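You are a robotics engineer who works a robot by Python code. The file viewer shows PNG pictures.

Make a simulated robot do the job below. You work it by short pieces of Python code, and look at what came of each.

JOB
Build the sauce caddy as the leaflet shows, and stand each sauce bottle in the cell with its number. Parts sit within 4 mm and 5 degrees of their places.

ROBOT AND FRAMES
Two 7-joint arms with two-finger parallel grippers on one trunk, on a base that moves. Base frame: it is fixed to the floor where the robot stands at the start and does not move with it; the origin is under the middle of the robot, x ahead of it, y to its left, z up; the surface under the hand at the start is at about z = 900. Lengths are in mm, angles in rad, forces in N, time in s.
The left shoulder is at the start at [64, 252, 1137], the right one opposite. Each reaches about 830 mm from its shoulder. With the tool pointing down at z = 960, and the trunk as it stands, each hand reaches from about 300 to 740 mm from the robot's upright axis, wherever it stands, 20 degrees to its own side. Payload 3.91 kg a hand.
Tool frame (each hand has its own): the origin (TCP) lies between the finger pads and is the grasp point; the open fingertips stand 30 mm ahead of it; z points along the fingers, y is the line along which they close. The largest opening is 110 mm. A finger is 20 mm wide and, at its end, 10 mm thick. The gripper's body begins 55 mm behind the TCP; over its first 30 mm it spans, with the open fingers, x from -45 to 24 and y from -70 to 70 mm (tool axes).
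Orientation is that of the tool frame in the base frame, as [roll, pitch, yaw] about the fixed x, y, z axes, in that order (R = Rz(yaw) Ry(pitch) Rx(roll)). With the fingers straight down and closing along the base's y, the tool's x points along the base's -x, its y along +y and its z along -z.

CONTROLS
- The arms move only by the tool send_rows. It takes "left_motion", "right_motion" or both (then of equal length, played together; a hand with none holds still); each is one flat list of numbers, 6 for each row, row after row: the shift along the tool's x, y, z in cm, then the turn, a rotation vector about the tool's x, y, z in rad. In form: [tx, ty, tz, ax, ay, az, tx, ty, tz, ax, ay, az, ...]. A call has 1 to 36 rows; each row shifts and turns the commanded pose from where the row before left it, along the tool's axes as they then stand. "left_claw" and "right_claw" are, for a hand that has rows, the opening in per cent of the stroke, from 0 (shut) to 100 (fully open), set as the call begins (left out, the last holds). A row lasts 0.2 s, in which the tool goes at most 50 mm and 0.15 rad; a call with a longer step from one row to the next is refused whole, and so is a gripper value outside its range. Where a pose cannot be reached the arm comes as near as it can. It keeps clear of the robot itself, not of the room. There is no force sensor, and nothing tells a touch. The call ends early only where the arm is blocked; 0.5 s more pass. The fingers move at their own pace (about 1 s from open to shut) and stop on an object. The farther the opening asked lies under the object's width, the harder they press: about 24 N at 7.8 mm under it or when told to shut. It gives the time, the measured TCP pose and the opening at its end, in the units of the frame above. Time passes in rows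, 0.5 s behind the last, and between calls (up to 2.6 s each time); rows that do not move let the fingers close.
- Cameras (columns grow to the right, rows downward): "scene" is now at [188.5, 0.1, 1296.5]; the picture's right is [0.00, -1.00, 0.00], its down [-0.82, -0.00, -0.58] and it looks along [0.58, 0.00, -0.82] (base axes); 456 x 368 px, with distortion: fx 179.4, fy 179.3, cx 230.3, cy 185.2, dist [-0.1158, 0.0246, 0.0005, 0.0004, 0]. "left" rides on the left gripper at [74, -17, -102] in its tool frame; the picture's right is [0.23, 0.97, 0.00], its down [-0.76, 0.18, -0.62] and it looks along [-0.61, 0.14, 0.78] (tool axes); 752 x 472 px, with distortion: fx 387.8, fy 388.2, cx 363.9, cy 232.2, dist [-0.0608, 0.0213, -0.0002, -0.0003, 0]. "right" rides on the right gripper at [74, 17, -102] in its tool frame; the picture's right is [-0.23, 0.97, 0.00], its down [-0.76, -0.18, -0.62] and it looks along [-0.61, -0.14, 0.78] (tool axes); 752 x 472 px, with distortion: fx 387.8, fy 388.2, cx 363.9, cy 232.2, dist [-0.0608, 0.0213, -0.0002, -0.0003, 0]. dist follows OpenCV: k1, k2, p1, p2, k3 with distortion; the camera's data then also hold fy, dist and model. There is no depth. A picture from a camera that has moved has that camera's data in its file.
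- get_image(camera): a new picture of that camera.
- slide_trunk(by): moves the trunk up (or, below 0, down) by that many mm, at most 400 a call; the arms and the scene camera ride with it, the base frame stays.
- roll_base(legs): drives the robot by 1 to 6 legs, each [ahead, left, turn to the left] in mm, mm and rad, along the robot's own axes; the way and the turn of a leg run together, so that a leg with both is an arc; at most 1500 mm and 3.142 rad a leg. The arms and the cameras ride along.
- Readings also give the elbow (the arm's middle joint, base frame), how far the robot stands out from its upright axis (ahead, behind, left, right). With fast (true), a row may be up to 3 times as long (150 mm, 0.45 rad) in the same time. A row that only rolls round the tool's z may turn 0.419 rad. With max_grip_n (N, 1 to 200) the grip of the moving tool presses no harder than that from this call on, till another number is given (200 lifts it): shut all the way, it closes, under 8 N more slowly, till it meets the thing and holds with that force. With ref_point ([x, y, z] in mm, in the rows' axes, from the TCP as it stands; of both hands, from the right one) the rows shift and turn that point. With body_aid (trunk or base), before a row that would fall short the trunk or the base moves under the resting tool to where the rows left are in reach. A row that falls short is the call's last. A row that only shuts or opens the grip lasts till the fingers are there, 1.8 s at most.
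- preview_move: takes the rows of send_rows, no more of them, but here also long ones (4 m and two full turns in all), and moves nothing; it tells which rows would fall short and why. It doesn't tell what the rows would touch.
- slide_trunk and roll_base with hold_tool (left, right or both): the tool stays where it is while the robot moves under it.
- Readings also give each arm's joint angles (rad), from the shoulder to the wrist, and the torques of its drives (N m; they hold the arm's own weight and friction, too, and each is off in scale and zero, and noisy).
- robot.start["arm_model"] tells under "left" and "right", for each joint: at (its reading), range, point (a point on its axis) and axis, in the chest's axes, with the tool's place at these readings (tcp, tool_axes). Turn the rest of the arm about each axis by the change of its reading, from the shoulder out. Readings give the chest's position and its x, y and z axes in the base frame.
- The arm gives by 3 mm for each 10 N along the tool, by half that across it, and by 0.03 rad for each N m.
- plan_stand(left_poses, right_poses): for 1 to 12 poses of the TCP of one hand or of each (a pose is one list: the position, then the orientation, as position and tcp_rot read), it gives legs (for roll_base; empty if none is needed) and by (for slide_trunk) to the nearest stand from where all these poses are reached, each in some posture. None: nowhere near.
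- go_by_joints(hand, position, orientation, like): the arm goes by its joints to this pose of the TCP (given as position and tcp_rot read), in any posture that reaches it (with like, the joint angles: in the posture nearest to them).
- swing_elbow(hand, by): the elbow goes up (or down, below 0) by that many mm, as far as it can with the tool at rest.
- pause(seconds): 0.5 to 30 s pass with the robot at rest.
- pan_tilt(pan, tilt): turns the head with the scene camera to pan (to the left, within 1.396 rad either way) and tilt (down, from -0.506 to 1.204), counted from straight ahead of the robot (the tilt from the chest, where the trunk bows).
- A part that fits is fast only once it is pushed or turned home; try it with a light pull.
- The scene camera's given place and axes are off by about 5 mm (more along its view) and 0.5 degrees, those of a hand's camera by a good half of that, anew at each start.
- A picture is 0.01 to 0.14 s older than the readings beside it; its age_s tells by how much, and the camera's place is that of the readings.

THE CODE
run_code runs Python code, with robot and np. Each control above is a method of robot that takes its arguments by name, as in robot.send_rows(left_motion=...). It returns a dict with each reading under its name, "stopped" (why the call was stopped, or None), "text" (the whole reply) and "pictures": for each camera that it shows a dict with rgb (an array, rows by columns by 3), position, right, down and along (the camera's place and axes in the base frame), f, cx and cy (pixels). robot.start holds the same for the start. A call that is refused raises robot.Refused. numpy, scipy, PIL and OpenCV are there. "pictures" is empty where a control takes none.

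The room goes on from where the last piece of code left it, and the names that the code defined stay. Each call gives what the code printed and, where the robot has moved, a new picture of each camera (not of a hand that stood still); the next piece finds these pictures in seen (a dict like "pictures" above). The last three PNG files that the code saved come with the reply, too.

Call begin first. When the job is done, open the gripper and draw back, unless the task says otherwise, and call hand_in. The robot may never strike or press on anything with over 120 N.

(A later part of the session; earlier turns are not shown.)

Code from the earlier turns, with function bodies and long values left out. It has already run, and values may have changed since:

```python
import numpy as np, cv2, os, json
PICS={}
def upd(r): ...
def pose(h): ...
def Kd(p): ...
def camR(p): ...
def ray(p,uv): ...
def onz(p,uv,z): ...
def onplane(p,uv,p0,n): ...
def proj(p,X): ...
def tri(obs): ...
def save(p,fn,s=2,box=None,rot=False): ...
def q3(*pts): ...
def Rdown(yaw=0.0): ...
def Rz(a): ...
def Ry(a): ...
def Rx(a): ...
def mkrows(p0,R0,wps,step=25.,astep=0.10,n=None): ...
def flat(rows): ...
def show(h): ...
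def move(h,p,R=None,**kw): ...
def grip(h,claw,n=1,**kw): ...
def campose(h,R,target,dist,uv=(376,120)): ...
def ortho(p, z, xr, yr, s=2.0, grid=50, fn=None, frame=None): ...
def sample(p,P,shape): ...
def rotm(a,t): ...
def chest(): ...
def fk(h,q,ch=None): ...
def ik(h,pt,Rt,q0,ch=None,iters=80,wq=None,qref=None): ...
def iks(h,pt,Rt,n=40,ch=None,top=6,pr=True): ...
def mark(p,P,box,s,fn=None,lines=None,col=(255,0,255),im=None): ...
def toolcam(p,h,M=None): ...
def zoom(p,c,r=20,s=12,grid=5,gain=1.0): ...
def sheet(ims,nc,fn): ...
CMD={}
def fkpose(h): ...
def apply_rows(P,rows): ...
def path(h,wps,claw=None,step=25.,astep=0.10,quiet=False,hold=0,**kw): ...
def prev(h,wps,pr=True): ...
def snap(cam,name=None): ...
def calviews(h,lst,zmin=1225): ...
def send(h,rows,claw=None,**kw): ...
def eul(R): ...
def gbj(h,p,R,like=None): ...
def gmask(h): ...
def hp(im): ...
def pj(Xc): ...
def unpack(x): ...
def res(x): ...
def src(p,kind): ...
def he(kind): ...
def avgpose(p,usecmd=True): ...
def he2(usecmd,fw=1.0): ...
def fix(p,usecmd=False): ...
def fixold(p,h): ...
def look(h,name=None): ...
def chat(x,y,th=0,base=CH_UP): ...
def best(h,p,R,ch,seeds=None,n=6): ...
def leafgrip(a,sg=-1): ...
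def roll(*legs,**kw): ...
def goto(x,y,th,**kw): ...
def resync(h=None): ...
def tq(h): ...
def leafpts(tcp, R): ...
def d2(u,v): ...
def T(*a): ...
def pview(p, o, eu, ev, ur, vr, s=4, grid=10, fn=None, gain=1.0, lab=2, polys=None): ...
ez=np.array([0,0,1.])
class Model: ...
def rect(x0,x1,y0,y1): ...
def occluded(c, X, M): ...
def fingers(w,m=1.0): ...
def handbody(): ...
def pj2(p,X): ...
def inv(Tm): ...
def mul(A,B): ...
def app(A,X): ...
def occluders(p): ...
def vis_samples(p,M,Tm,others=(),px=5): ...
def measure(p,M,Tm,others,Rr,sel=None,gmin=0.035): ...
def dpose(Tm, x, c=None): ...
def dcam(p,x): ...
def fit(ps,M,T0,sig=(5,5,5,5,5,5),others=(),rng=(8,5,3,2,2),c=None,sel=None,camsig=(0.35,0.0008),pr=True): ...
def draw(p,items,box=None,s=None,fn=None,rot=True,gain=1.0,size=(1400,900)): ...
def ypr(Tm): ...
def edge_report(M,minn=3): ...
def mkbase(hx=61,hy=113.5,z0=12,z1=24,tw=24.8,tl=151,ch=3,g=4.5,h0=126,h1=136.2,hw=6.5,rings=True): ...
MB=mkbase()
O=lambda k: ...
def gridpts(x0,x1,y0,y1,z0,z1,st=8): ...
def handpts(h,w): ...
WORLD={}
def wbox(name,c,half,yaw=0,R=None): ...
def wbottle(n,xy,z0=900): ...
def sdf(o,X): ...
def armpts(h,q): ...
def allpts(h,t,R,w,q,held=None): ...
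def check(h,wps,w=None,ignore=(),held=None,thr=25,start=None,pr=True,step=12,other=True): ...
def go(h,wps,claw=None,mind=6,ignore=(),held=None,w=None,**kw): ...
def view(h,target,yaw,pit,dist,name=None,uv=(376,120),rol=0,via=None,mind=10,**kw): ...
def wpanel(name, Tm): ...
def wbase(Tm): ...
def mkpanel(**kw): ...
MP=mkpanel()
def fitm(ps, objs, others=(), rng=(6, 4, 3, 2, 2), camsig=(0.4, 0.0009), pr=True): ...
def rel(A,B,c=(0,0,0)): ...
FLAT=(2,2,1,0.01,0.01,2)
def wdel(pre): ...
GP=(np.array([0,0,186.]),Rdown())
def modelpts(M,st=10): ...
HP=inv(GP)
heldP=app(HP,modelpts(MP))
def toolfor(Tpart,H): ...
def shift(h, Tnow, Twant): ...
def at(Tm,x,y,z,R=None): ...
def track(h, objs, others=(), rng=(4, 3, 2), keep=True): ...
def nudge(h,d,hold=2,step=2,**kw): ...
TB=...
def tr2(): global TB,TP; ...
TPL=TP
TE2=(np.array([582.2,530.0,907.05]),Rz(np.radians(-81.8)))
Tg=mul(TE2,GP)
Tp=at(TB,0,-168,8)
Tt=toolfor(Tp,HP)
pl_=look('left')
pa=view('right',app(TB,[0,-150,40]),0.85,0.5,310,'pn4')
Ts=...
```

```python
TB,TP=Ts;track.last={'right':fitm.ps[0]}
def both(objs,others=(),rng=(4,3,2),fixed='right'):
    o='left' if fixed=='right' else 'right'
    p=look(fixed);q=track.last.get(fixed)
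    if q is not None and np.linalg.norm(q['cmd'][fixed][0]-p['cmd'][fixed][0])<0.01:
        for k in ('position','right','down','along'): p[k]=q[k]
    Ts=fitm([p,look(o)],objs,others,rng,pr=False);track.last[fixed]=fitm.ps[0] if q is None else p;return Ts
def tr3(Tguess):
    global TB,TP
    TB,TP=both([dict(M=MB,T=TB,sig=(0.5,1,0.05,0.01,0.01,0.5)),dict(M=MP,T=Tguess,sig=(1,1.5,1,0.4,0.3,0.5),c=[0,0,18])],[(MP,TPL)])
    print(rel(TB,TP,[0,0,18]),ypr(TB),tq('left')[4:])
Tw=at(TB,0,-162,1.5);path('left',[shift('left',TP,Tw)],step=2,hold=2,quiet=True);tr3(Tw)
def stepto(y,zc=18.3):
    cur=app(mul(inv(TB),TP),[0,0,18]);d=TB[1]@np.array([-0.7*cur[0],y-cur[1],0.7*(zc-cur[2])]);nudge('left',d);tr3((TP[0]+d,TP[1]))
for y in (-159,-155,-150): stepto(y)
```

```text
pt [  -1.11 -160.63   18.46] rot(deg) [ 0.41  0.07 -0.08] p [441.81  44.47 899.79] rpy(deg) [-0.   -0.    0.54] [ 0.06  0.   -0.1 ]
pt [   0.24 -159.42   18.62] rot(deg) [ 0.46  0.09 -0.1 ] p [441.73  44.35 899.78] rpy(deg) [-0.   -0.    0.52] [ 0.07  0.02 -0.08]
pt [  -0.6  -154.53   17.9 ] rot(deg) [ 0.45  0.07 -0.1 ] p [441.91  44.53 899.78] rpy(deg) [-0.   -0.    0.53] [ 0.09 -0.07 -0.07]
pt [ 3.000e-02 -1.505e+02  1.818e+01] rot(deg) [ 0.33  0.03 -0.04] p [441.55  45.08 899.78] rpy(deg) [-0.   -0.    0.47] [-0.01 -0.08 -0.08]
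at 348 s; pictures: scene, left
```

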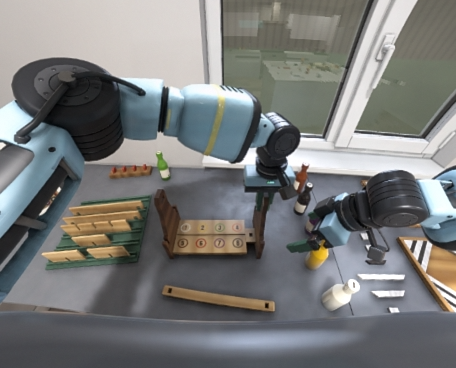

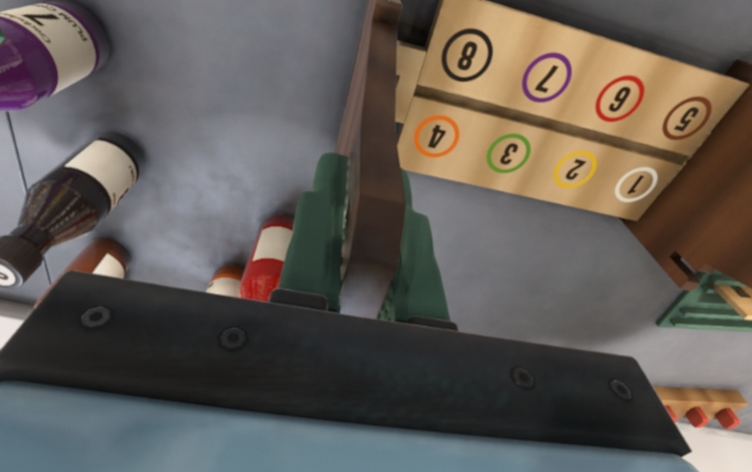

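```python
# take out the small lean, about the mortise
Tw=mul(TP,(np.zeros(3),np.eye(3)));Tw=dpose(TP,[0,0,0,-0.55,0,0],[0,0,18]);path('left',[shift('left',TP,Tw)],hold=1,quiet=True);TP=Tw
for y in (-143,-134,-125,-121,-119):
    y0=TB[0][1];stepto(y)
    if TB[0][1]-y0>1.5: print('base pushed');break
draw(track.last['right'],[(MP,TP),(MB,TB)],(250,0,520,200),4,'a.png',gain=1.3);
```

```text
pt [   0.75 -144.1    18.51] rot(deg) [-0.32  0.02  0.16] p [441.44  45.46 899.77] rpy(deg) [-0.   -0.    0.26] [ 0.1  -0.14 -0.09]
pt [   1.03 -132.99   18.14] rot(deg) [-0.    0.04  0.32] p [441.39  45.36 899.76] rpy(deg) [-0.  -0.   0.2] [-0.03 -0.12 -0.08]
pt [   0.71 -125.37   18.68] rot(deg) [-0.09  0.02  0.5 ] p [441.2   45.76 899.76] rpy(deg) [-0.   -0.    0.15] [ 0.04 -0.23 -0.07]
pt [   0.79 -120.52   18.25] rot(deg) [0.04 0.03 0.69] p [440.72  45.77 899.75] rpy(deg) [-0.  -0.  -0.1] [ 0.04 -0.15 -0.08]
pt [   0.89 -119.91   18.31] rot(deg) [-0.15 -0.06  0.66] p [440.44  46.49 899.75] rpy(deg) [-0.   -0.   -0.16] [ 0.14 -0.29 -0.07]
at 355 s; pictures: scene, left, a.png
```

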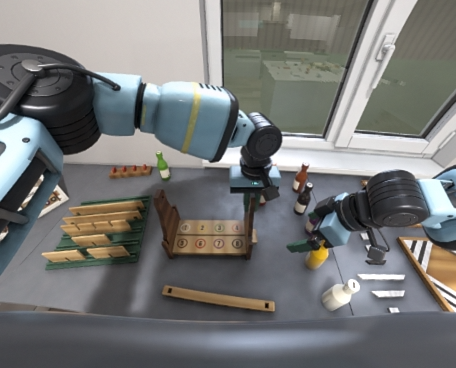

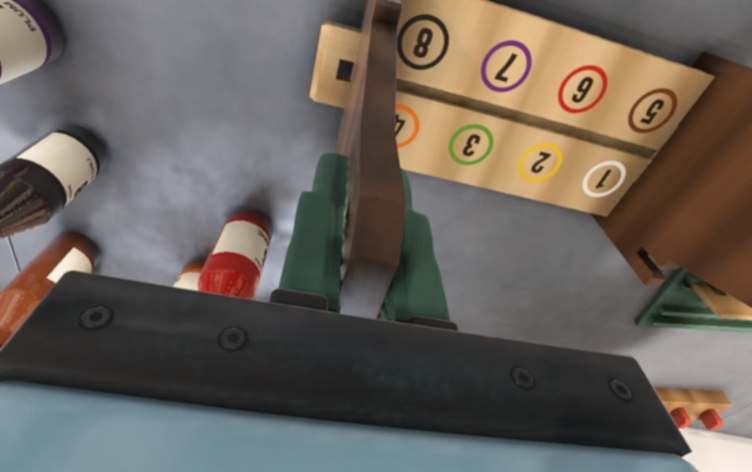

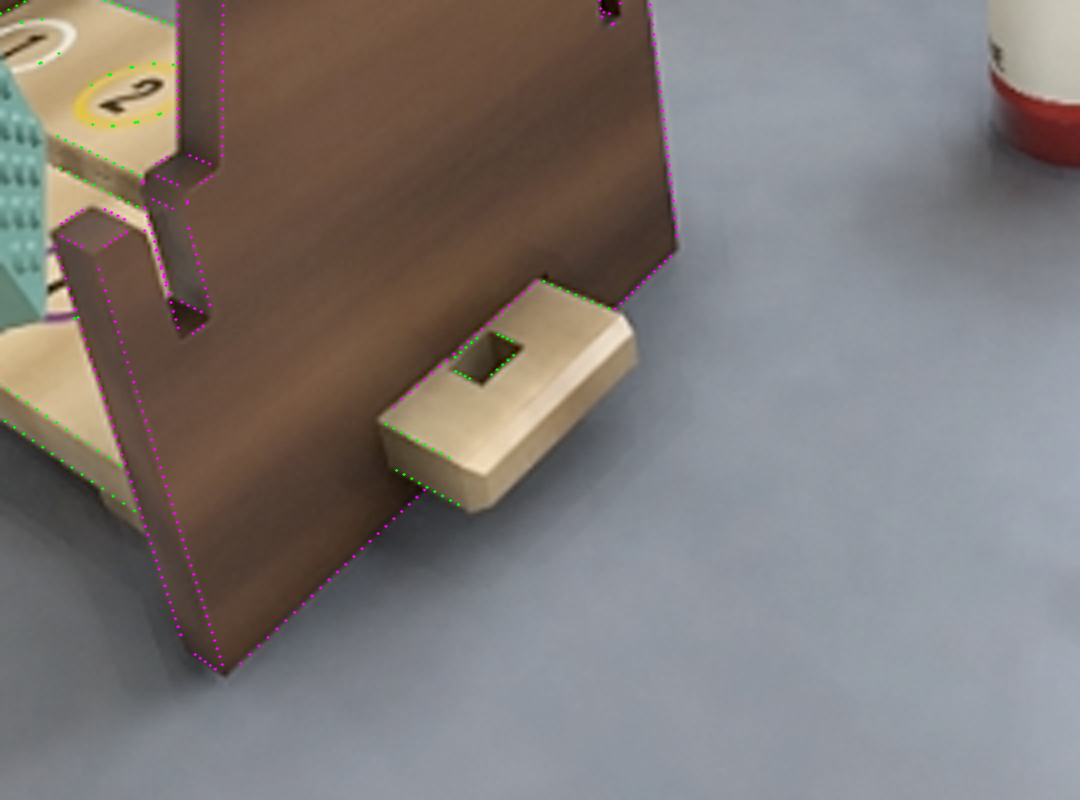

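```python
Tw=dpose(TP,[0,0.2,-0.7,0,0,-1.1],[0,0,18]);path('left',[shift('left',TP,Tw)],hold=2,quiet=True);tr3(Tw)
Tw=dpose(TP,[0,0.8,0,0,0,0],[0,0,18]);path('left',[shift('left',TP,Tw)],hold=2,quiet=True);tr3(Tw)
Tw=dpose(TP,[0,-0.9,0,0,0,0],[0,0,18]);path('left',[shift('left',TP,Tw)],hold=2,quiet=True);tr3(TP)
grip('left',14,2);grip('left',40,2);tr3(TP)
nudge('left',[0,0,95],step=12);tr3(TP)
TPR=TP;wpanel('PR',TPR);wbase(TB)
```

```text
pt [   1.12 -119.1    17.85] rot(deg) [-0.29 -0.04  0.08] p [440.34  46.16 899.74] rpy(deg) [-0.   -0.   -0.17] [ 0.02 -0.21  0.  ]
pt [   1.08 -119.15   17.71] rot(deg) [-0.25 -0.06  0.08] p [440.28  46.29 899.73] rpy(deg) [-0.   -0.   -0.12] [ 0.07 -0.12 -0.02]
pt [   1.1  -119.17   17.67] rot(deg) [-0.26 -0.05  0.07] p [440.24  46.28 899.73] rpy(deg) [-0.   -0.   -0.12] [ 0.07 -0.11 -0.07]
left w 15.8
left w 43.8
pt [   1.09 -119.54   17.47] rot(deg) [-0.02 -0.01  0.07] p [440.13  46.28 899.72] rpy(deg) [-0.   -0.   -0.15] [ 0.09  0.03 -0.1 ]
pt [   1.07 -119.1    17.49] rot(deg) [ 0.05 -0.1   0.07] p [440.13  45.62 899.72] rpy(deg) [-0.   -0.   -0.12] [ 0.06  0.04 -0.09]
at 361 s; pictures: scene, left
```

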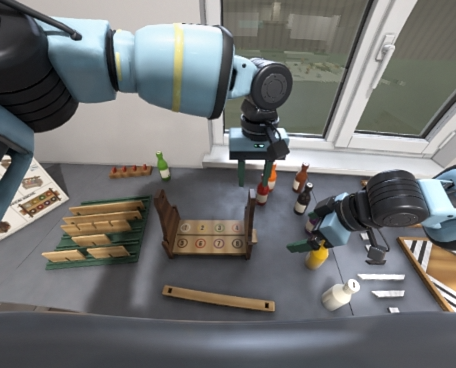

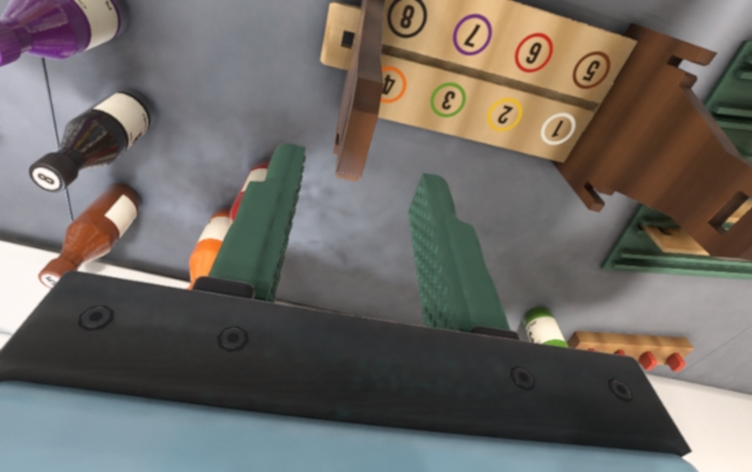

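```python
go('left',[([450,60,1230],Rdown()),([450,330,1250],Rdown())])
v1=view('right',app(TB,[0,-125,30]),1.3,0.15,250,'ck1',via=[(CMD['right'][0]+[0,0,50],None)])
v2=view('right',app(TB,[0,0,40]),0.2,0.3,370,'ck2',via=[([380,-210,1170],Rz(0.7)@Ry(-0.2)@Rdown())])
TB,TPL,TPR=fitm([v1,v2],[dict(M=MB,T=TB,sig=FLAT),dict(M=MP,T=TPL,sig=(2,2,0.5,0.5,0.1,1),c=[0,0,18]),dict(M=MP,T=TPR,sig=(2,2,0.5,0.5,0.1,1),c=[0,0,18])],rng=(5,3,2,2))
print(ypr(TB));print(rel(TB,TPL,[0,0,18]));print(rel(TB,TPR,[0,0,18]))
draw(fitm.ps[0],[(MP,TPR),(MB,TB),(MP,TPL)],(290,50,470,180),7,'a.png',gain=1.3);draw(fitm.ps[1],[(MB,TB),(MP,TPR),(MP,TPL)],(120,20,640,300),2.8,'b.png',gain=1.3);
```

```text
left at [ 447.1  330.7 1251.4] err [-2.9  0.7  1.4] aerr(deg) [ 0.2  0.1 -0.1] w 43.8 elb [191.3, 498.7, 1391.0]
  near right ('body', 'PR_4') (-0.2, [433.0, -121.0, 1056.0])
  near right ('finger', 'PR_1') (19.1, [433.0, -121.0, 1056.0])
  near right ('finger', 'PR_2') (22.5, [433.0, -121.0, 1056.0])
Traceback (most recent call last):
  File "code79", line 3, in <module>
    v1=view('right',app(TB,[0,-125,30]),1.3,0.15,250,'ck1',via=[(CMD['right'][0]+[0,0,50],None)])
  File "code58", line 68, in view
    go(h,(via or [])+[(t,R)],mind=mind,hold=2,quiet=True,**kw);return look(h,name)
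    ~~^^^^^^^^^^^^^^^^^^^^^^^^^^^^^^^^^^^^^^^^^^^^^^^^^^^^^^^^
  File "code58", line 61, in go
    if d<mind: raise RuntimeError('too near: %s'%d)
               ^^^^^^^^^^^^^^^^^^^^^^^^^^^^^^^^^^^^
RuntimeError: too near: -0.2
at 365 s; pictures: scene, left
```

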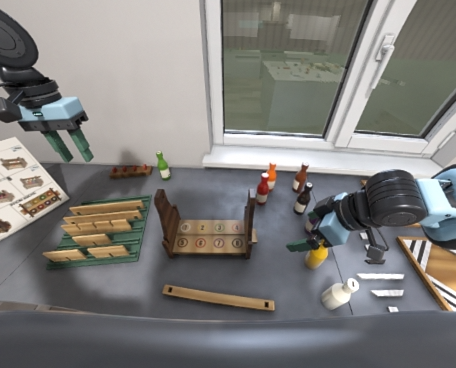

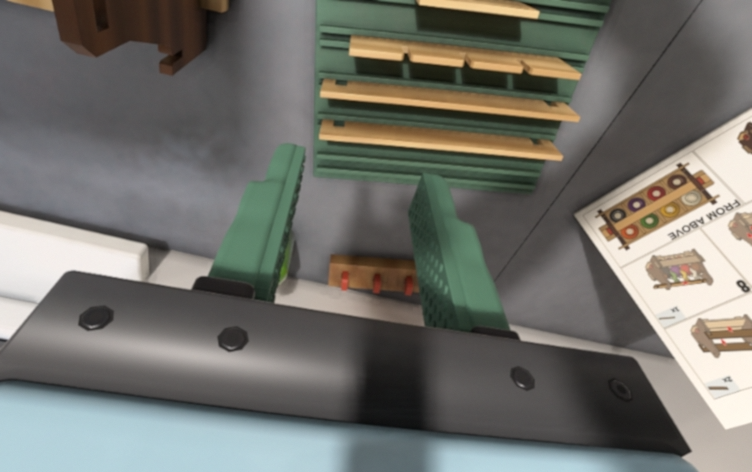

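```python
v1=view('right',app(TB,[0,-125,30]),1.4,0.35,280,'ck1',via=[(CMD['right'][0]+[0,0,30],None)])
v2=view('right',app(TB,[0,0,40]),0.2,0.3,390,'ck2',via=[([390,-200,1180],Rz(0.7)@Ry(-0.2)@Rdown()),([360,-100,1200],Rz(0.3)@Ry(-0.2)@Rdown())])
TB,TPL,TPR=fitm([v1,v2],[dict(M=MB,T=TB,sig=FLAT),dict(M=MP,T=TPL,sig=(2,2,0.5,0.5,0.1,1),c=[0,0,18]),dict(M=MP,T=TPR,sig=(2,2,0.5,0.5,0.1,1),c=[0,0,18])],rng=(5,3,2,2))
print(ypr(TB));print(rel(TB,TPL,[0,0,18]));print(rel(TB,TPR,[0,0,18]))
draw(fitm.ps[0],[(MP,TPR),(MB,TB),(MP,TPL)],(290,50,470,180),7,'a.png',gain=1.3);draw(fitm.ps[1],[(MB,TB),(MP,TPR),(MP,TPL)],(120,20,640,300),2.8,'b.png',gain=1.3);
```

```text
obj 0 [(0, 56, 0.17), (1, 372, 0.17)] d [-0.43  0.23 -0.68 -0.    0.    0.07] sd [0.35 0.37 0.32 0.01 0.01 0.11]
 obj 1 [(0, 13, 0.05), (1, 115, 0.13)] d [-0.94  1.44 -0.34 -0.1  -0.01 -0.54] sd [0.42 0.42 0.34 0.17 0.1  0.22]
 obj 2 [(0, 187, 0.15), (1, 138, 0.17)] d [-0.91  0.05 -0.01  0.03  0.   -0.41] sd [0.32 0.35 0.26 0.12 0.08 0.16]
 cams [[0.5, -0.4, -0.1], [-0.4, 0.4, 0.4]]
p [439.7   45.85 899.04] rpy(deg) [-0.   -0.   -0.08]
pt [1.0000e-02 1.1967e+02 1.7970e+01] rot(deg) [ 0.05 -0.13  0.11]
pt [   0.5  -119.27   18.15] rot(deg) [ 0.07 -0.1  -0.2 ]
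at 372 s; pictures: scene, right, a.png, b.png
```

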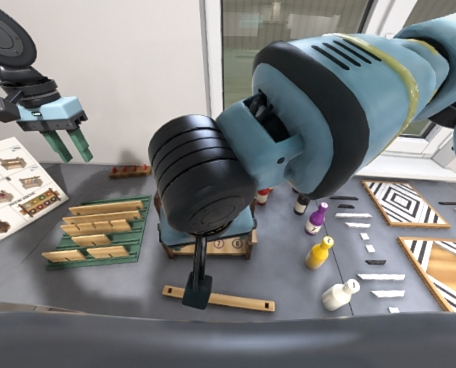

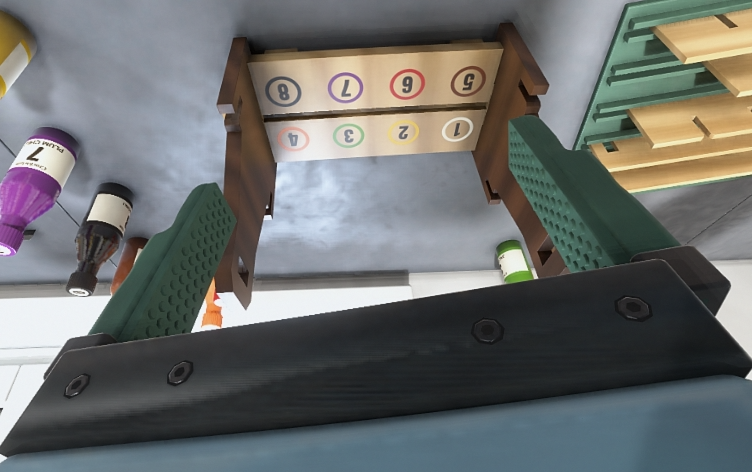

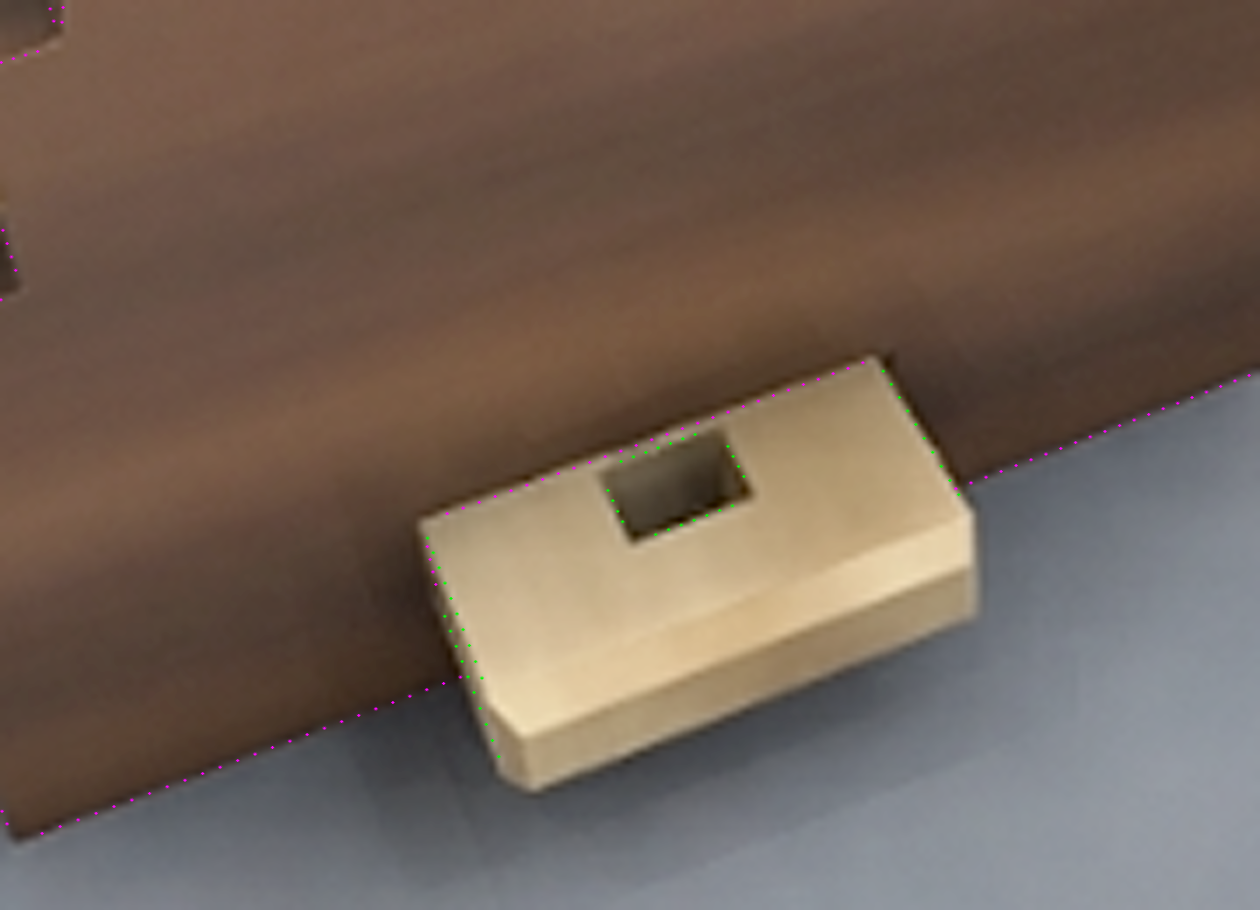

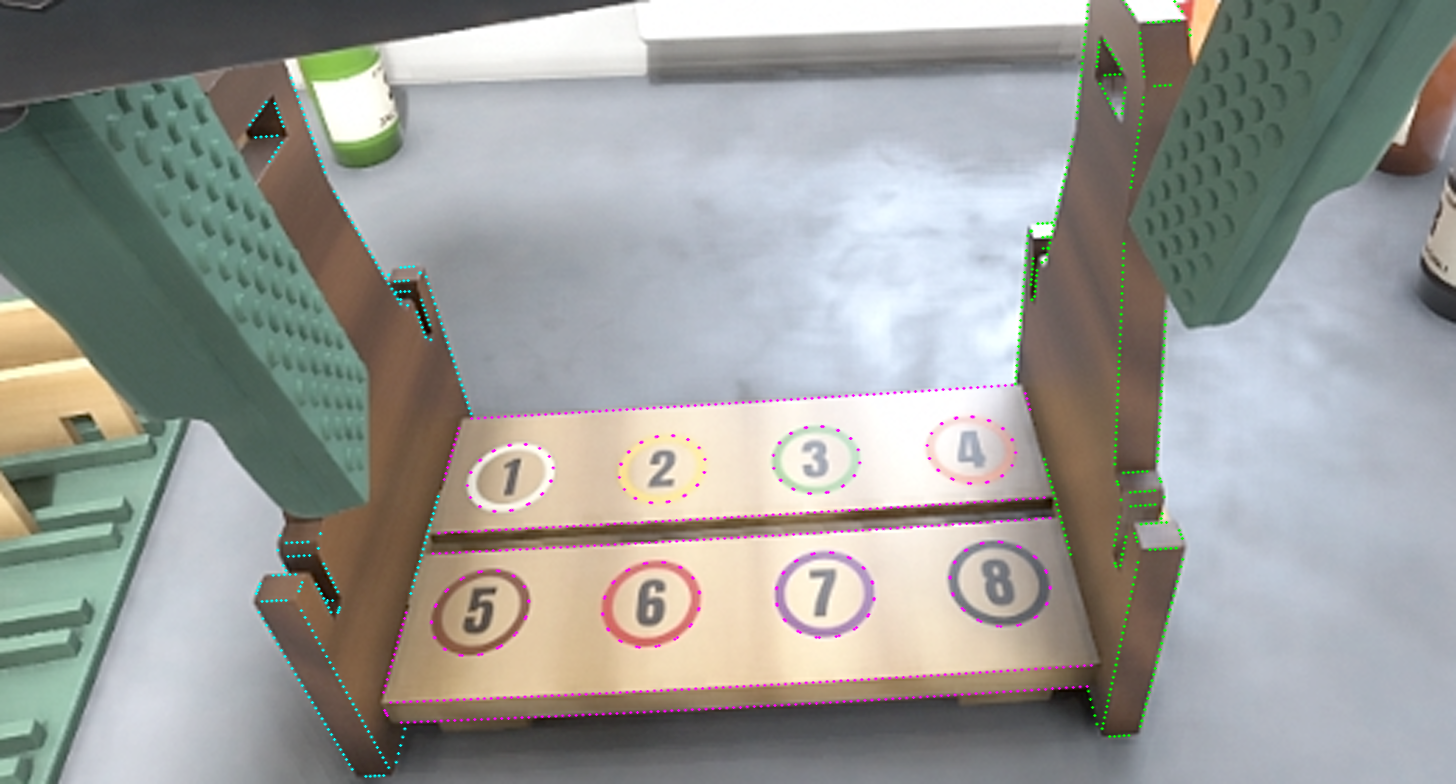

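```python
wdel('PL');wdel('PR');wpanel('PL',TPL);wpanel('PR',TPR);wbase(TB)
def Rpeg(side,th):
    # side +1: left end (hand at +y); camera on the upper side
    z=np.array([0,-side*np.sin(th),-np.cos(th)]);x=np.array([0,-side*np.cos(th),np.sin(th)]);return np.stack([x,np.cross(z,x),z],1)
for h,sd in (('right',-1),('left',1)):
    for th in (0.8,0.9):
        R=Rpeg(sd,th);t=app(TB,[0,sd*131,38])-R[:,2]*16
        for stand in ((22,-15,0),(20,60,0),(20,150,0)):
            mg,q=best(h,t,R,chat(*stand),[[2.2,0.6,-1.7,1.6,2.0,-1.0,0.0+a] for a in (-2,2)]+[[2.2,0.6,-1.7,1.6,-1.1,1.0,a] for a in (-2,0,2)])
            if q is None: print(h,th,stand,'none');continue
            P=allpts(h,t,R,30,q);near=sorted([(round(float(sdf(o,X).min()-r),1),k,n) for k,(X,r) in P.items() for n,o in WORLD.items()])[:6]
            print(h,th,stand,round(mg,2),q.round(2),near)
show('left');show('right')
```

```text
right 0.8 (22, -15, 0) 0.71 [ 1.5   0.76 -1.82  1.8  -1.2   0.58 -0.89] [(-4.6, 'finger', 'PR_0'), (-2.9, 'finger', 'base_t'), (8.5, 'finger', 'base_p'), (16.4, 'cam', 'PR_4'), (19.8, 'cam', 'PR_3'), (20.1, 'finger', 'table')]
right 0.8 (20, 60, 0) 0.72 [ 1.3   0.94 -1.55  1.79 -1.18  0.78 -1.06] [(-4.6, 'finger', 'PR_0'), (-2.9, 'finger', 'base_t'), (8.5, 'finger', 'base_p'), (16.4, 'cam', 'PR_4'), (19.8, 'cam', 'PR_3'), (20.1, 'finger', 'table')]
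right 0.8 (20, 150, 0) 0.8 [ 1.45  1.1  -1.75  1.72 -0.89  0.83 -1.4 ] [(-4.6, 'finger', 'PR_0'), (-2.9, 'finger', 'base_t'), (8.5, 'finger', 'base_p'), (16.4, 'cam', 'PR_4'), (19.8, 'cam', 'PR_3'), (20.1, 'finger', 'table')]
right 0.9 (22, -15, 0) 0.73 [ 1.4   0.79 -1.73  1.78 -1.08  0.57 -1.05] [(-5.4, 'finger', 'PR_0'), (-2.5, 'finger', 'base_t'), (6.0, 'wrist', 'bot7'), (8.4, 'finger', 'base_p'), (10.9, 'fore', 'bot2'), (20.5, 'finger', 'table')]
right 0.9 (20, 60, 0) 0.75 [ 1.37  0.95 -1.69  1.76 -0.93  0.69 -1.28] [(-5.4, 'finger', 'PR_0'), (-2.5, 'finger', 'base_t'), (6.0, 'wrist', 'bot7'), (8.4, 'finger', 'base_p'), (20.5, 'finger', 'table'), (30.8, 'cam', 'PR_4')]
right 0.9 (20, 150, 0) 0.84 [ 1.18  1.1  -1.43  1.67 -0.89  0.92 -1.45] [(-5.4, 'finger', 'PR_0'), (-2.5, 'finger', 'base_t'), (6.0, 'wrist', 'bot7'), (8.4, 'finger', 'base_p'), (20.5, 'finger', 'table'), (30.8, 'cam', 'PR_4')]
left 0.8 (22, -15, 0) 0.74 [ 1.28  1.04 -1.52  1.77 -1.1   0.84 -1.2 ] [(-4.8, 'finger', 'PL_0'), (-2.9, 'finger', 'base_t'), (8.5, 'finger', 'base_p'), (16.4, 'cam', 'PL_4'), (19.9, 'cam', 'PL_3'), (20.1, 'finger', 'table')]
left 0.8 (20, 60, 0) 0.71 [ 1.32  0.88 -1.58  1.8  -1.24  0.74 -0.97] [(-4.8, 'finger', 'PL_0'), (-2.9, 'finger', 'base_t'), (8.5, 'finger', 'base_p'), (16.4, 'cam', 'PL_4'), (19.9, 'cam', 'PL_3'), (20.1, 'finger', 'table')]
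left 0.8 (20, 150, 0) 0.74 [ 1.39  0.67 -1.67  1.77 -1.38  0.64 -0.72] [(-4.8, 'finger', 'PL_0'), (-2.9, 'finger', 'base_t'), (-2.8, 'fore', 'PL_4'), (6.2, 'fore', 'PL_3'), (8.5, 'finger', 'base_p'), (16.4, 'cam', 'PL_4')]
left 0.9 (22, -15, 0) 0.78 [ 1.19  1.04 -1.44  1.73 -0.98  0.84 -1.33] [(-5.6, 'finger', 'PL_0'), (-2.5, 'finger', 'base_t'), (8.4, 'finger', 'base_p'), (20.5, 'finger', 'table'), (22.9, 'body', 'crossR'), (25.8, 'body', 'long')]
left 0.9 (20, 60, 0) 0.74 [ 1.23  0.9  -1.5   1.77 -1.12  0.73 -1.12] [(-5.6, 'finger', 'PL_0'), (-2.5, 'finger', 'base_t'), (8.4, 'finger', 'base_p'), (20.5, 'finger', 'table'), (22.9, 'body', 'crossR'), (25.8, 'body', 'long')]
left 0.9 (20, 150, 0) 0.76 [ 1.31  0.69 -1.6   1.75 -1.28  0.61 -0.87] [(-5.6, 'finger', 'PL_0'), (-2.5, 'finger', 'base_t'), (8.4, 'finger', 'base_p'), (9.5, 'fore', 'PL_4'), (11.0, 'fore', 'PL_3'), (19.2, 'fore', 'PL_2')]
left [447.1, 330.5, 1251.3] [3.138, -0.002, 3.14] w 43.8 elbow [195.5, 497.5, 1387.0] q [2.477, 0.984, -2.025, 1.717, 1.99, -1.71, 0.672] t 371.8
right [292.4, 18.8, 1165.5] [3.141, 0.296, -2.944] w 110.0 elbow [319.4, -280.0, 1425.7] q [2.262, 0.124, -1.662, 2.154, 1.723, -1.333, 1.813] t 371.8
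at 372 s; pictures: none, as the robot has not moved
```

```python
go('right',[([370,-100,1220],Rdown(0.3)),([400,-260,1240],Rdown(0.3))])
goto(72,400,0)
show('left');show('right')
go('left',([480,720,1270],Rdown(-0.2)))
via=[([520,200,1200],Rdown(0.5))]
p=view('right',[790,430,940],0.55,0.75,240,'pg0',via=via)
save(p,'a.png',3.3,(150,0,600,270),True)
```

```text
right at [ 400.  -261.5 1240.2] err [ 0.  -1.5  0.2] aerr(deg) [ 0.1 -0.1 -0.1] w 110.0 elb [232.3, -510.0, 1359.5]
robot [69.0, 395.1, 0.003] chest [58.9, 392.8, 1257.1]
left [492.9, 741.5, 1249.8] [3.141, -0.001, -3.139] w 43.8 elbow [238.7, 906.3, 1387.0] q [2.489, 0.981, -2.04, 1.717, 1.995, -1.705, 0.668] t 379.6
right [445.7, 151.1, 1240.3] [3.142, 0.004, -2.84] w 110.0 elbow [278.9, -103.1, 1361.4] q [2.21, 0.904, -1.623, 1.957, 1.976, -1.758, 0.782] t 379.6
left at [ 478.7  719.7 1271.2] err [-1.3 -0.3  1.2] aerr(deg) [ 0.3 -0.1 -0. ] w 43.8 elb [239.8, 901.2, 1397.3]
  near right ('finger', 'bot3') (13.6, [689.0, 356.0, 1037.0])
  near right ('fore2', 'PL_4') (20.0, [710.0, 375.0, 1016.0])
at 385 s; pictures: scene, right, left, a.png
```

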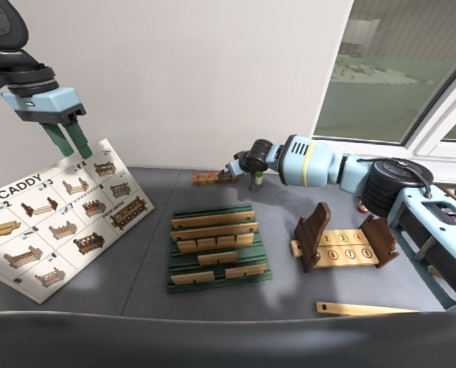

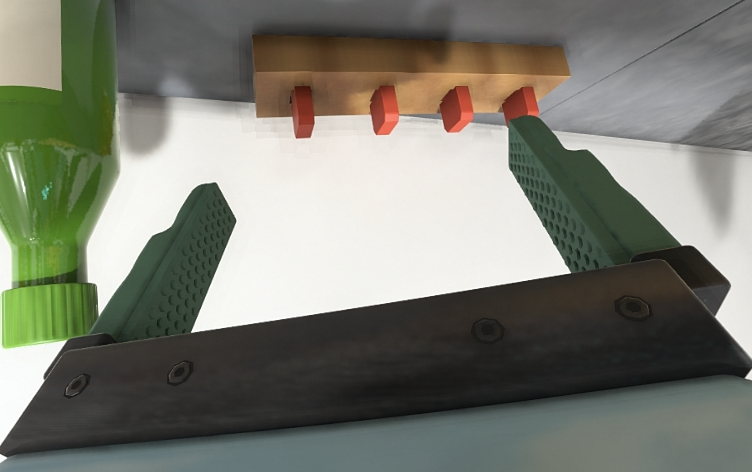

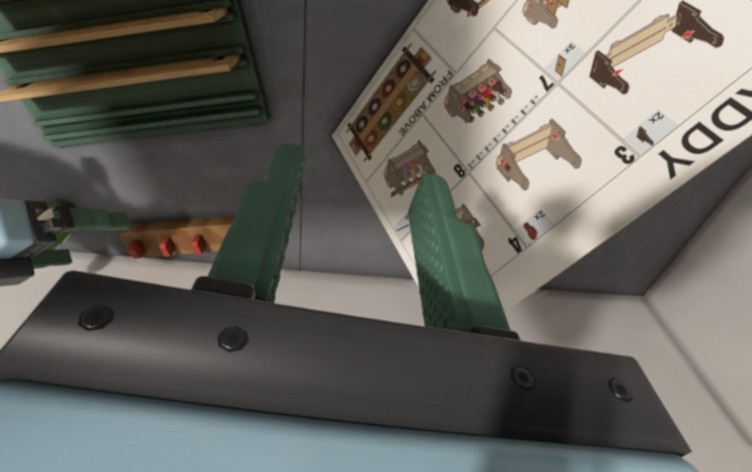

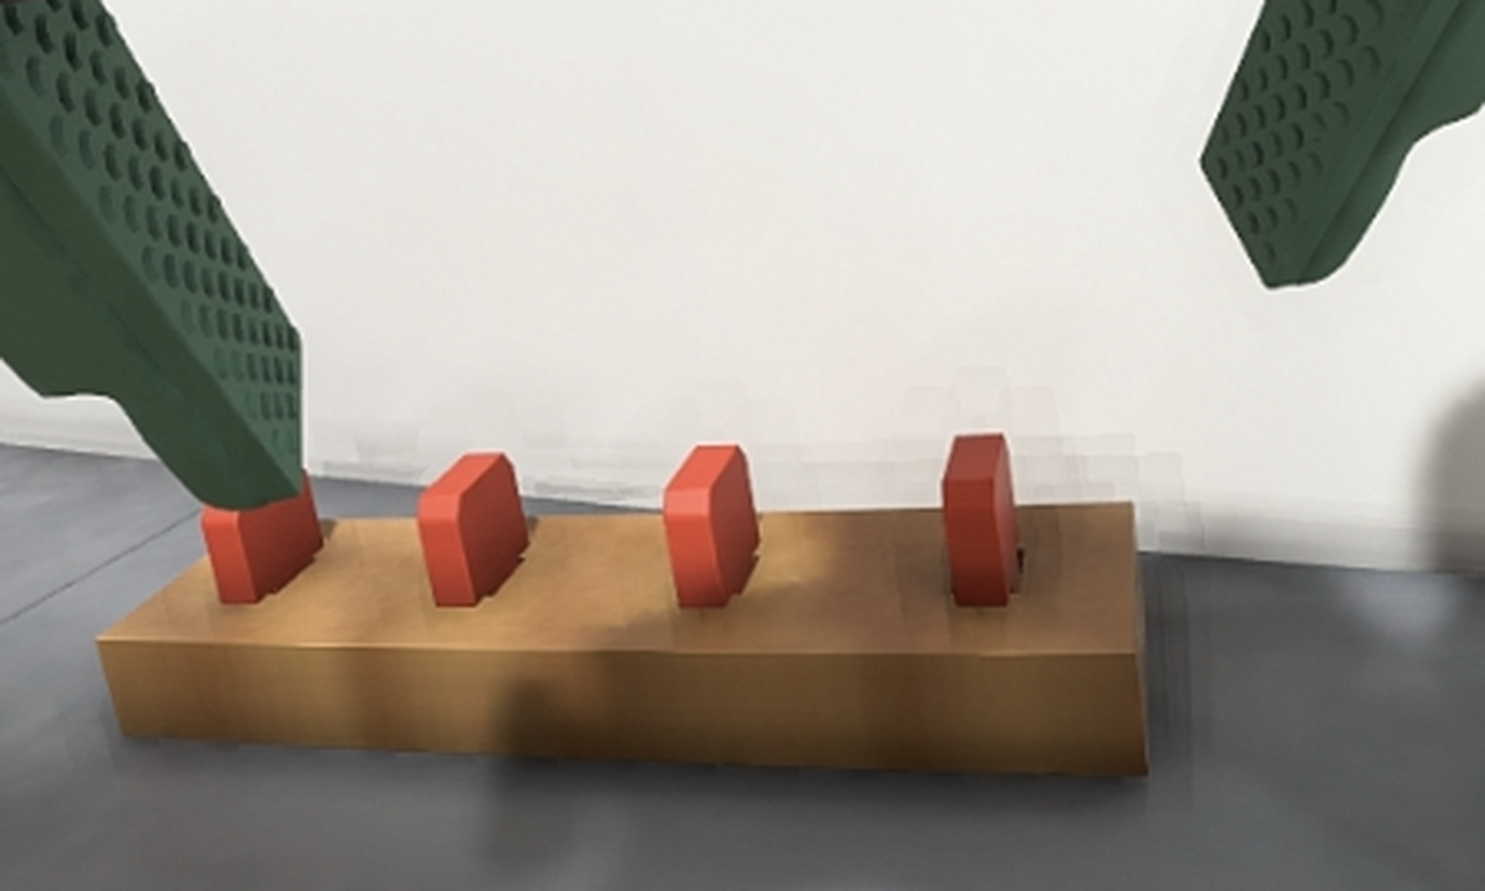

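```python
show('right')
go('right',[(CMD['right'][0]+[-25,0,70],None)],mind=10)
p1=look('right','pg1')
go('right',via,mind=10)
p0=PICS['pg0']
def d3(u,v): return np.array([600-(u+0.5)/3.3-0.5,270-(v+0.5)/3.3-0.5])
print(onz(p0,[d3(1147,774),d3(124,736)],899.3))
a,b=onz(p0,[d3(1147,774),d3(124,736)],899.3);u=(b-a)/np.linalg.norm(b-a);n=np.array([u[1],-u[0],0]);print(np.linalg.norm(b-a),np.degrees(np.arctan2(n[1],n[0])))
tp=onplane(p0,[d3(1142,653),d3(97,639)],a,n);print(tp);bk=onz(p0,[d3(1134,502)],tp[:,2].mean());print((bk-a)@n)
save(p1,'a.png',3.3,(150,0,600,270),True)
```

```text
right [710.1, 373.9, 1016.4] [-3.138, 0.748, -2.584] w 110.0 elbow [402.3, 77.6, 1216.8] q [1.625, 0.281, -1.726, 1.232, 1.117, -0.71, 0.635] t 384.6
  near right ('finger', 'bot3') (20.1, [707.0, 375.0, 1026.0])
right at [ 685.   375.4 1087.6] err [-0.3  0.   1.3] aerr(deg) [-0.3  0.1  0.1] w 110.0 elb [399.3, 54.2, 1256.8]
right at [ 518.   199.8 1201.7] err [-2.  -0.2  1.7] aerr(deg) [ 0.  -0.1  0. ] w 110.0 elb [336.9, -46.9, 1347.8]
[[778.22005233 358.90433533 899.3       ]
 [751.14767233 557.19743686 899.3       ]]
200.13262570740193 7.774360018206871
[[778.38799759 357.67421127 920.77585545]
 [751.15078805 557.1746156  921.1512181 ]]
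[49.3071989]
at 388 s; pictures: scene, right, a.png
```

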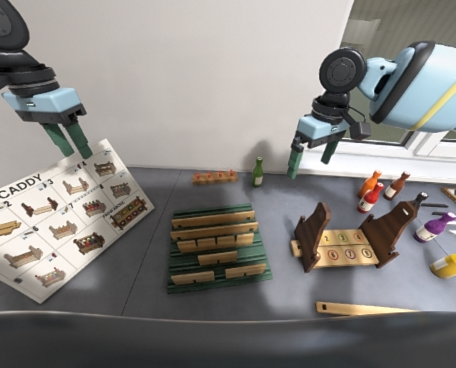

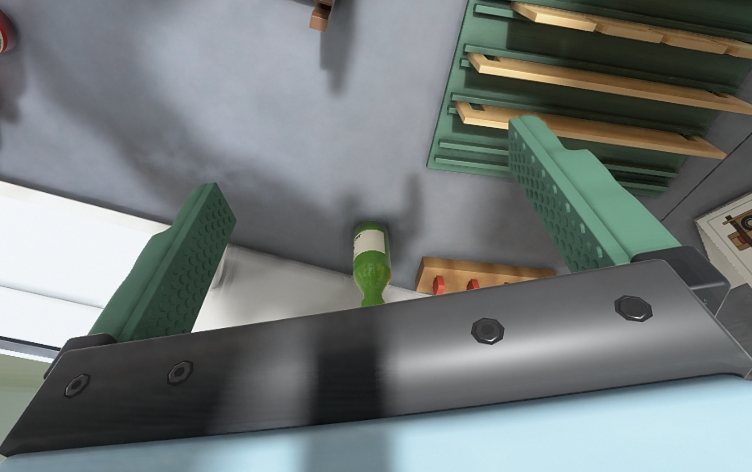

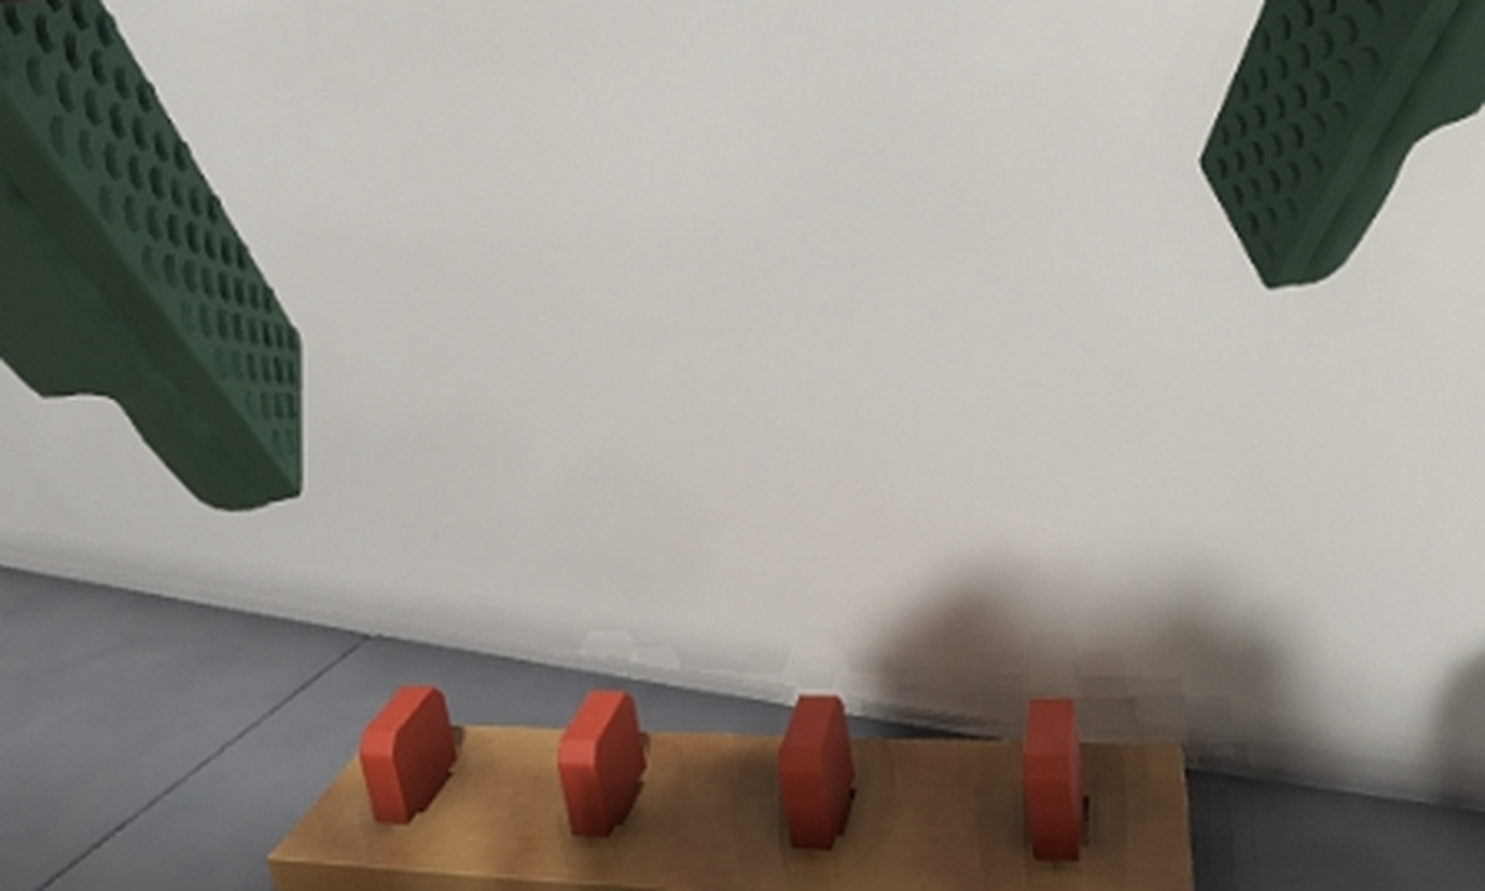

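```python
MH=Model().box(-25,25,-100,100,0,22)
TH=((a+b)/2+25*n,Rz(np.radians(7.8)))
PG=dict(hw=13,hh=20,th=4,c=3,sw=6,sl=20)
def mkpeg(**kw):
    d=dict(PG);d.update(kw);g=type('o',(),d)
    half=[(g.sw-1.5,-g.sl),(g.sw,-g.sl+3),(g.sw,0),(g.hw,0),(g.hw,g.hh-g.c),(g.hw-g.c,g.hh)];out=half+[(-x,z) for x,z in half[::-1]]
    M=Model().prism([out],lambda u,v,a:(u,a,v),-g.th,g.th);M.out=[out];return M
MG=mkpeg()
TH,=fitm([p0,p1],[dict(M=MH,T=TH,sig=(2,2,1,0.01,0.01,2))],others=[(MG,at(TH,0,y,22)) for y in (-75,-25,25,75)]);print(ypr(TH));fp=fitm.ps
TG=[at(TH,0,y,22) for y in (-75,-25,25,75)]
TG=fitm(fp,[dict(M=MG,T=t,sig=(1.5,1.5,1.5,2,1,2)) for t in TG],others=[(MH,TH)],camsig=(0.1,0.0003),rng=(4,3,2,2))
for t in TG: print(rel(TH,t))
draw(fp[0],[(MG,t) for t in TG]+[(MH,TH)],(270,70,545,150),5.5,'a.png')
pview(PICS['rk2'],app(TG[1],[0,-4,0]),TG[1][1][:,0],ez,(-25,25),(-10,30),14,5,'b.png',polys=MG.out)
print('wall',onz(p1,[d3(0,568),d3(700,688),d3(1485,812)],899.3))
```

```text
obj 0 [(0, 175, 0.18), (1, 62, 0.12)] d [-0.94 -0.64  0.22  0.   -0.   -0.35] sd [0.43 0.38 0.38 0.01 0.01 0.19]
 cams [[0.0, -0.2, 0.0], [-0.0, 0.2, -0.1]]
p [788.61 460.67 899.52] rpy(deg) [ 0.  -0.   7.6]
 obj 0 [(0, 26, 0.41), (1, 21, 0.46)] d [ 0.15  0.08  1.08  0.34 -0.06 -0.89] sd [1.06 0.31 0.74 1.57 0.98 1.2 ]
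 obj 1 [(0, 31, 0.71), (1, 20, 0.13)] d [ 0.04  0.18  1.46 -0.51  0.08  0.74] sd [0.91 0.41 0.6  1.47 0.97 1.11]
 obj 2 [(0, 31, 0.49), (1, 25, 0.43)] d [ 0.3   0.39  1.54 -0.15  0.18  2.31] sd [0.9  0.6  0.54 1.56 0.95 1.32]
 obj 3 [(0, 15, 0.82), (1, 26, 0.71)] d [ 0.8   0.48  0.69 -0.86  0.04  2.02] sd [0.92 0.83 0.73 1.79 0.98 1.8 ]
 cams [[-0.0, 0.0, -0.0], [0.0, -0.0, -0.0]]
pt [  0.15 -74.92  23.08] rot(deg) [ 0.2  -0.04 -0.51]
pt [  0.04 -24.82  23.46] rot(deg) [-0.29  0.05  0.42]
pt [ 0.3  25.39 23.54] rot(deg) [-0.08  0.11  1.32]
pt [ 0.8  75.48 22.69] rot(deg) [-0.49  0.02  1.16]
wall [[881.07362187 838.1945784  899.3       ]
 [858.98600893 502.27526948 899.3       ]
 [842.93964487 303.91413509 899.3       ]]
at 388 s; pictures: a.png, b.png
```

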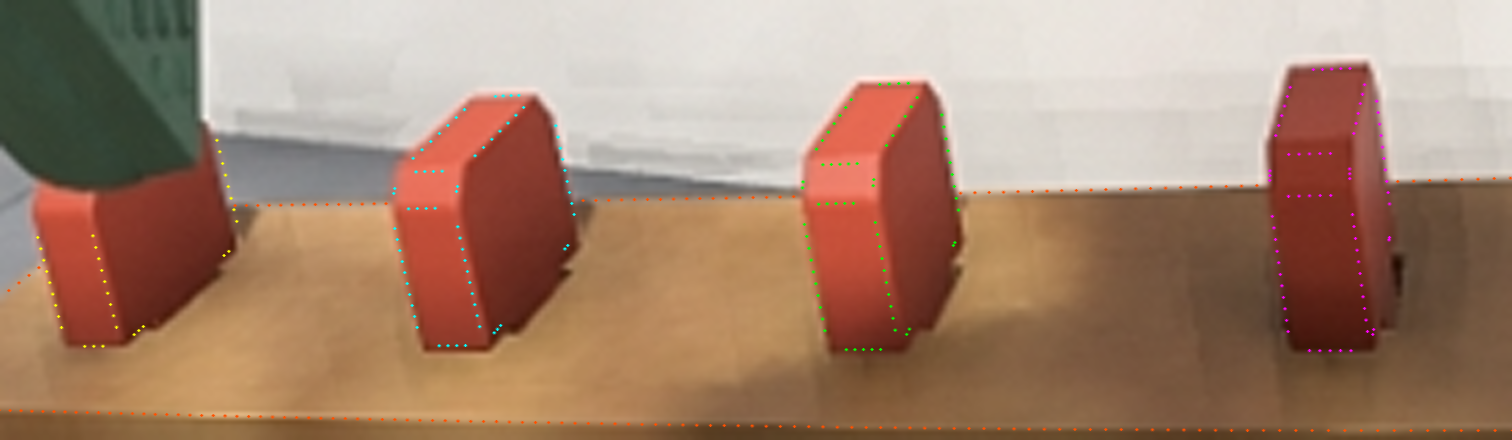

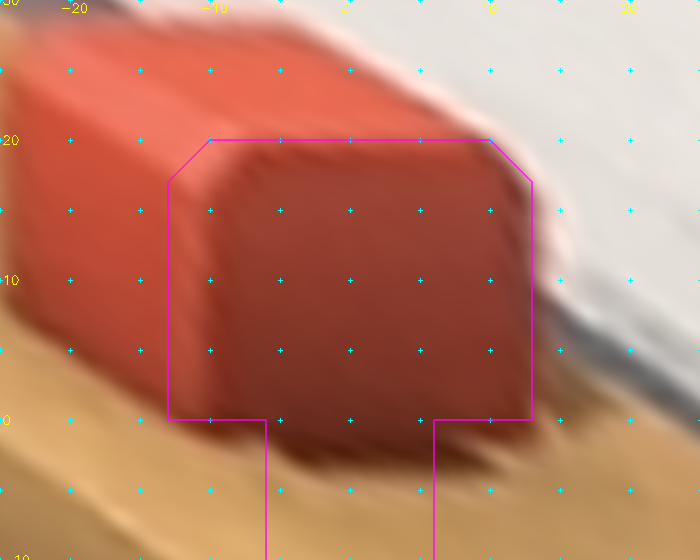

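```python
def trunk(by,**kw):
    r=upd(robot.slide_trunk(by=by,**kw));print('chest',r['chest position'],r['chest axes'][0],r['trunk travel left (down, up)']);resync();return r
PG.update(hw=11,hh=22,th=4.5);MG=mkpeg()
TG=[at(TH,0,y,22) for y in (-75,-25,25,75)];TH_ORIG=TH
def wholder():
    wdel('holder');wdel('peg');wbox('holder',app(TH,[0,0,11]),[25,100,11],R=TH[1])
    for i,t in enumerate(TG):
        if t is not None: wbox('peg%d'%i,app(t,[0,0,11]),[11,4.5,11],R=t[1])
wholder();wbox('wall',[821+100,0,1300],[100,1500,600],np.radians(-4.2))
go('right',([450,130,1250],Rdown(0.3)))
go('left',([500,600,1250],Rdown(0)))
trunk(-110,hold_tool='both');show('left');show('right')
Rg_=TH[1]@Ry(-0.6)@Rdown();pg=app(TG[2],[0,0,14])-20*Rg_[:,2]
W=[(pg-70*Rg_[:,2]+[-20,0,40],Rg_),(pg-45*Rg_[:,2],Rg_)]
go('left',W,claw=27,hold=2,w=44)
p=look('left');Ts=fitm([p],[dict(M=MH,T=TH,sig=(2,2,0.5,0.01,0.01,1))]+[dict(M=MG,T=t,sig=(1.5,1.5,1,1,0.5,2)) for t in TG],rng=(5,3,2,2));print(ypr(Ts[0]))
draw(fitm.ps[0],[(MH,Ts[0])]+[(MG,t) for t in Ts[1:]],fn='a.png');
```

```text
right at [ 448.7  130.9 1250. ] err [-1.3  0.9  0. ] aerr(deg) [ 0.1 -0.1 -0.2] w 110.0 elb [274.6, -109.3, 1359.3]
left at [ 497.   599.6 1249.9] err [-3.  -0.4 -0.1] aerr(deg) [ 0.3  0.2 -0.3] w 43.8 elb [296.1, 832.0, 1423.1]
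chest [115.7, 392.6, 1144.2] [0.8912, -0.0007, -0.4536] [-398.0, 117.0]
left [497.9, 598.3, 1251.4] [3.14, 0.001, -3.138] w 43.8 elbow [323.6, 832.1, 1337.4] q [2.883, 0.681, -1.77, 1.653, 2.251, -1.855, 1.009] t 394.3
right [448.6, 131.1, 1251.2] [-3.14, 0.002, -2.845] w 110.0 elbow [303.7, -98.5, 1295.0] q [2.787, 0.887, -1.538, 1.82, 2.224, -2.011, 0.798] t 394.3
left at [749.7 479.5 987. ] err [ 0.8 -1.1 -2.2] aerr(deg) [-0.1  0.  -0.3] w 30.0 elb [452.1, 699.8, 1216.7]
 obj 0 [(0, 260, 0.34)] d [-0.07 -0.11  0.38  0.   -0.   -0.4 ] sd [0.42 0.43 0.31 0.01 0.01 0.19]
 obj 1 [(0, 49, 0.22)] d [-0.16 -0.27  0.04  0.23 -0.07  1.13] sd [1.03 0.65 0.6  0.88 0.49 1.1 ]
 obj 2 [(0, 42, 0.34)] d [ 0.1  -0.16 -0.15  0.11 -0.03 -0.03] sd [1.13 0.46 0.66 0.91 0.5  1.13]
 obj 3 [(0, 32, 0.22)] d [ 0.25 -0.    0.08  0.05 -0.01 -0.34] sd [1.17 0.44 0.68 0.93 0.5  1.52]
 obj 4 [(0, 39, 0.42)] d [ 0.12  0.09  0.47 -0.11 -0.03 -0.79] sd [1.01 0.6  0.66 0.95 0.5  1.53]
 cams [[-0.0, 0.0, -0.3]]
p [788.55 460.55 899.9 ] rpy(deg) [ 0.   -0.    7.37]
at 399 s; pictures: scene, right, left, a.png
```

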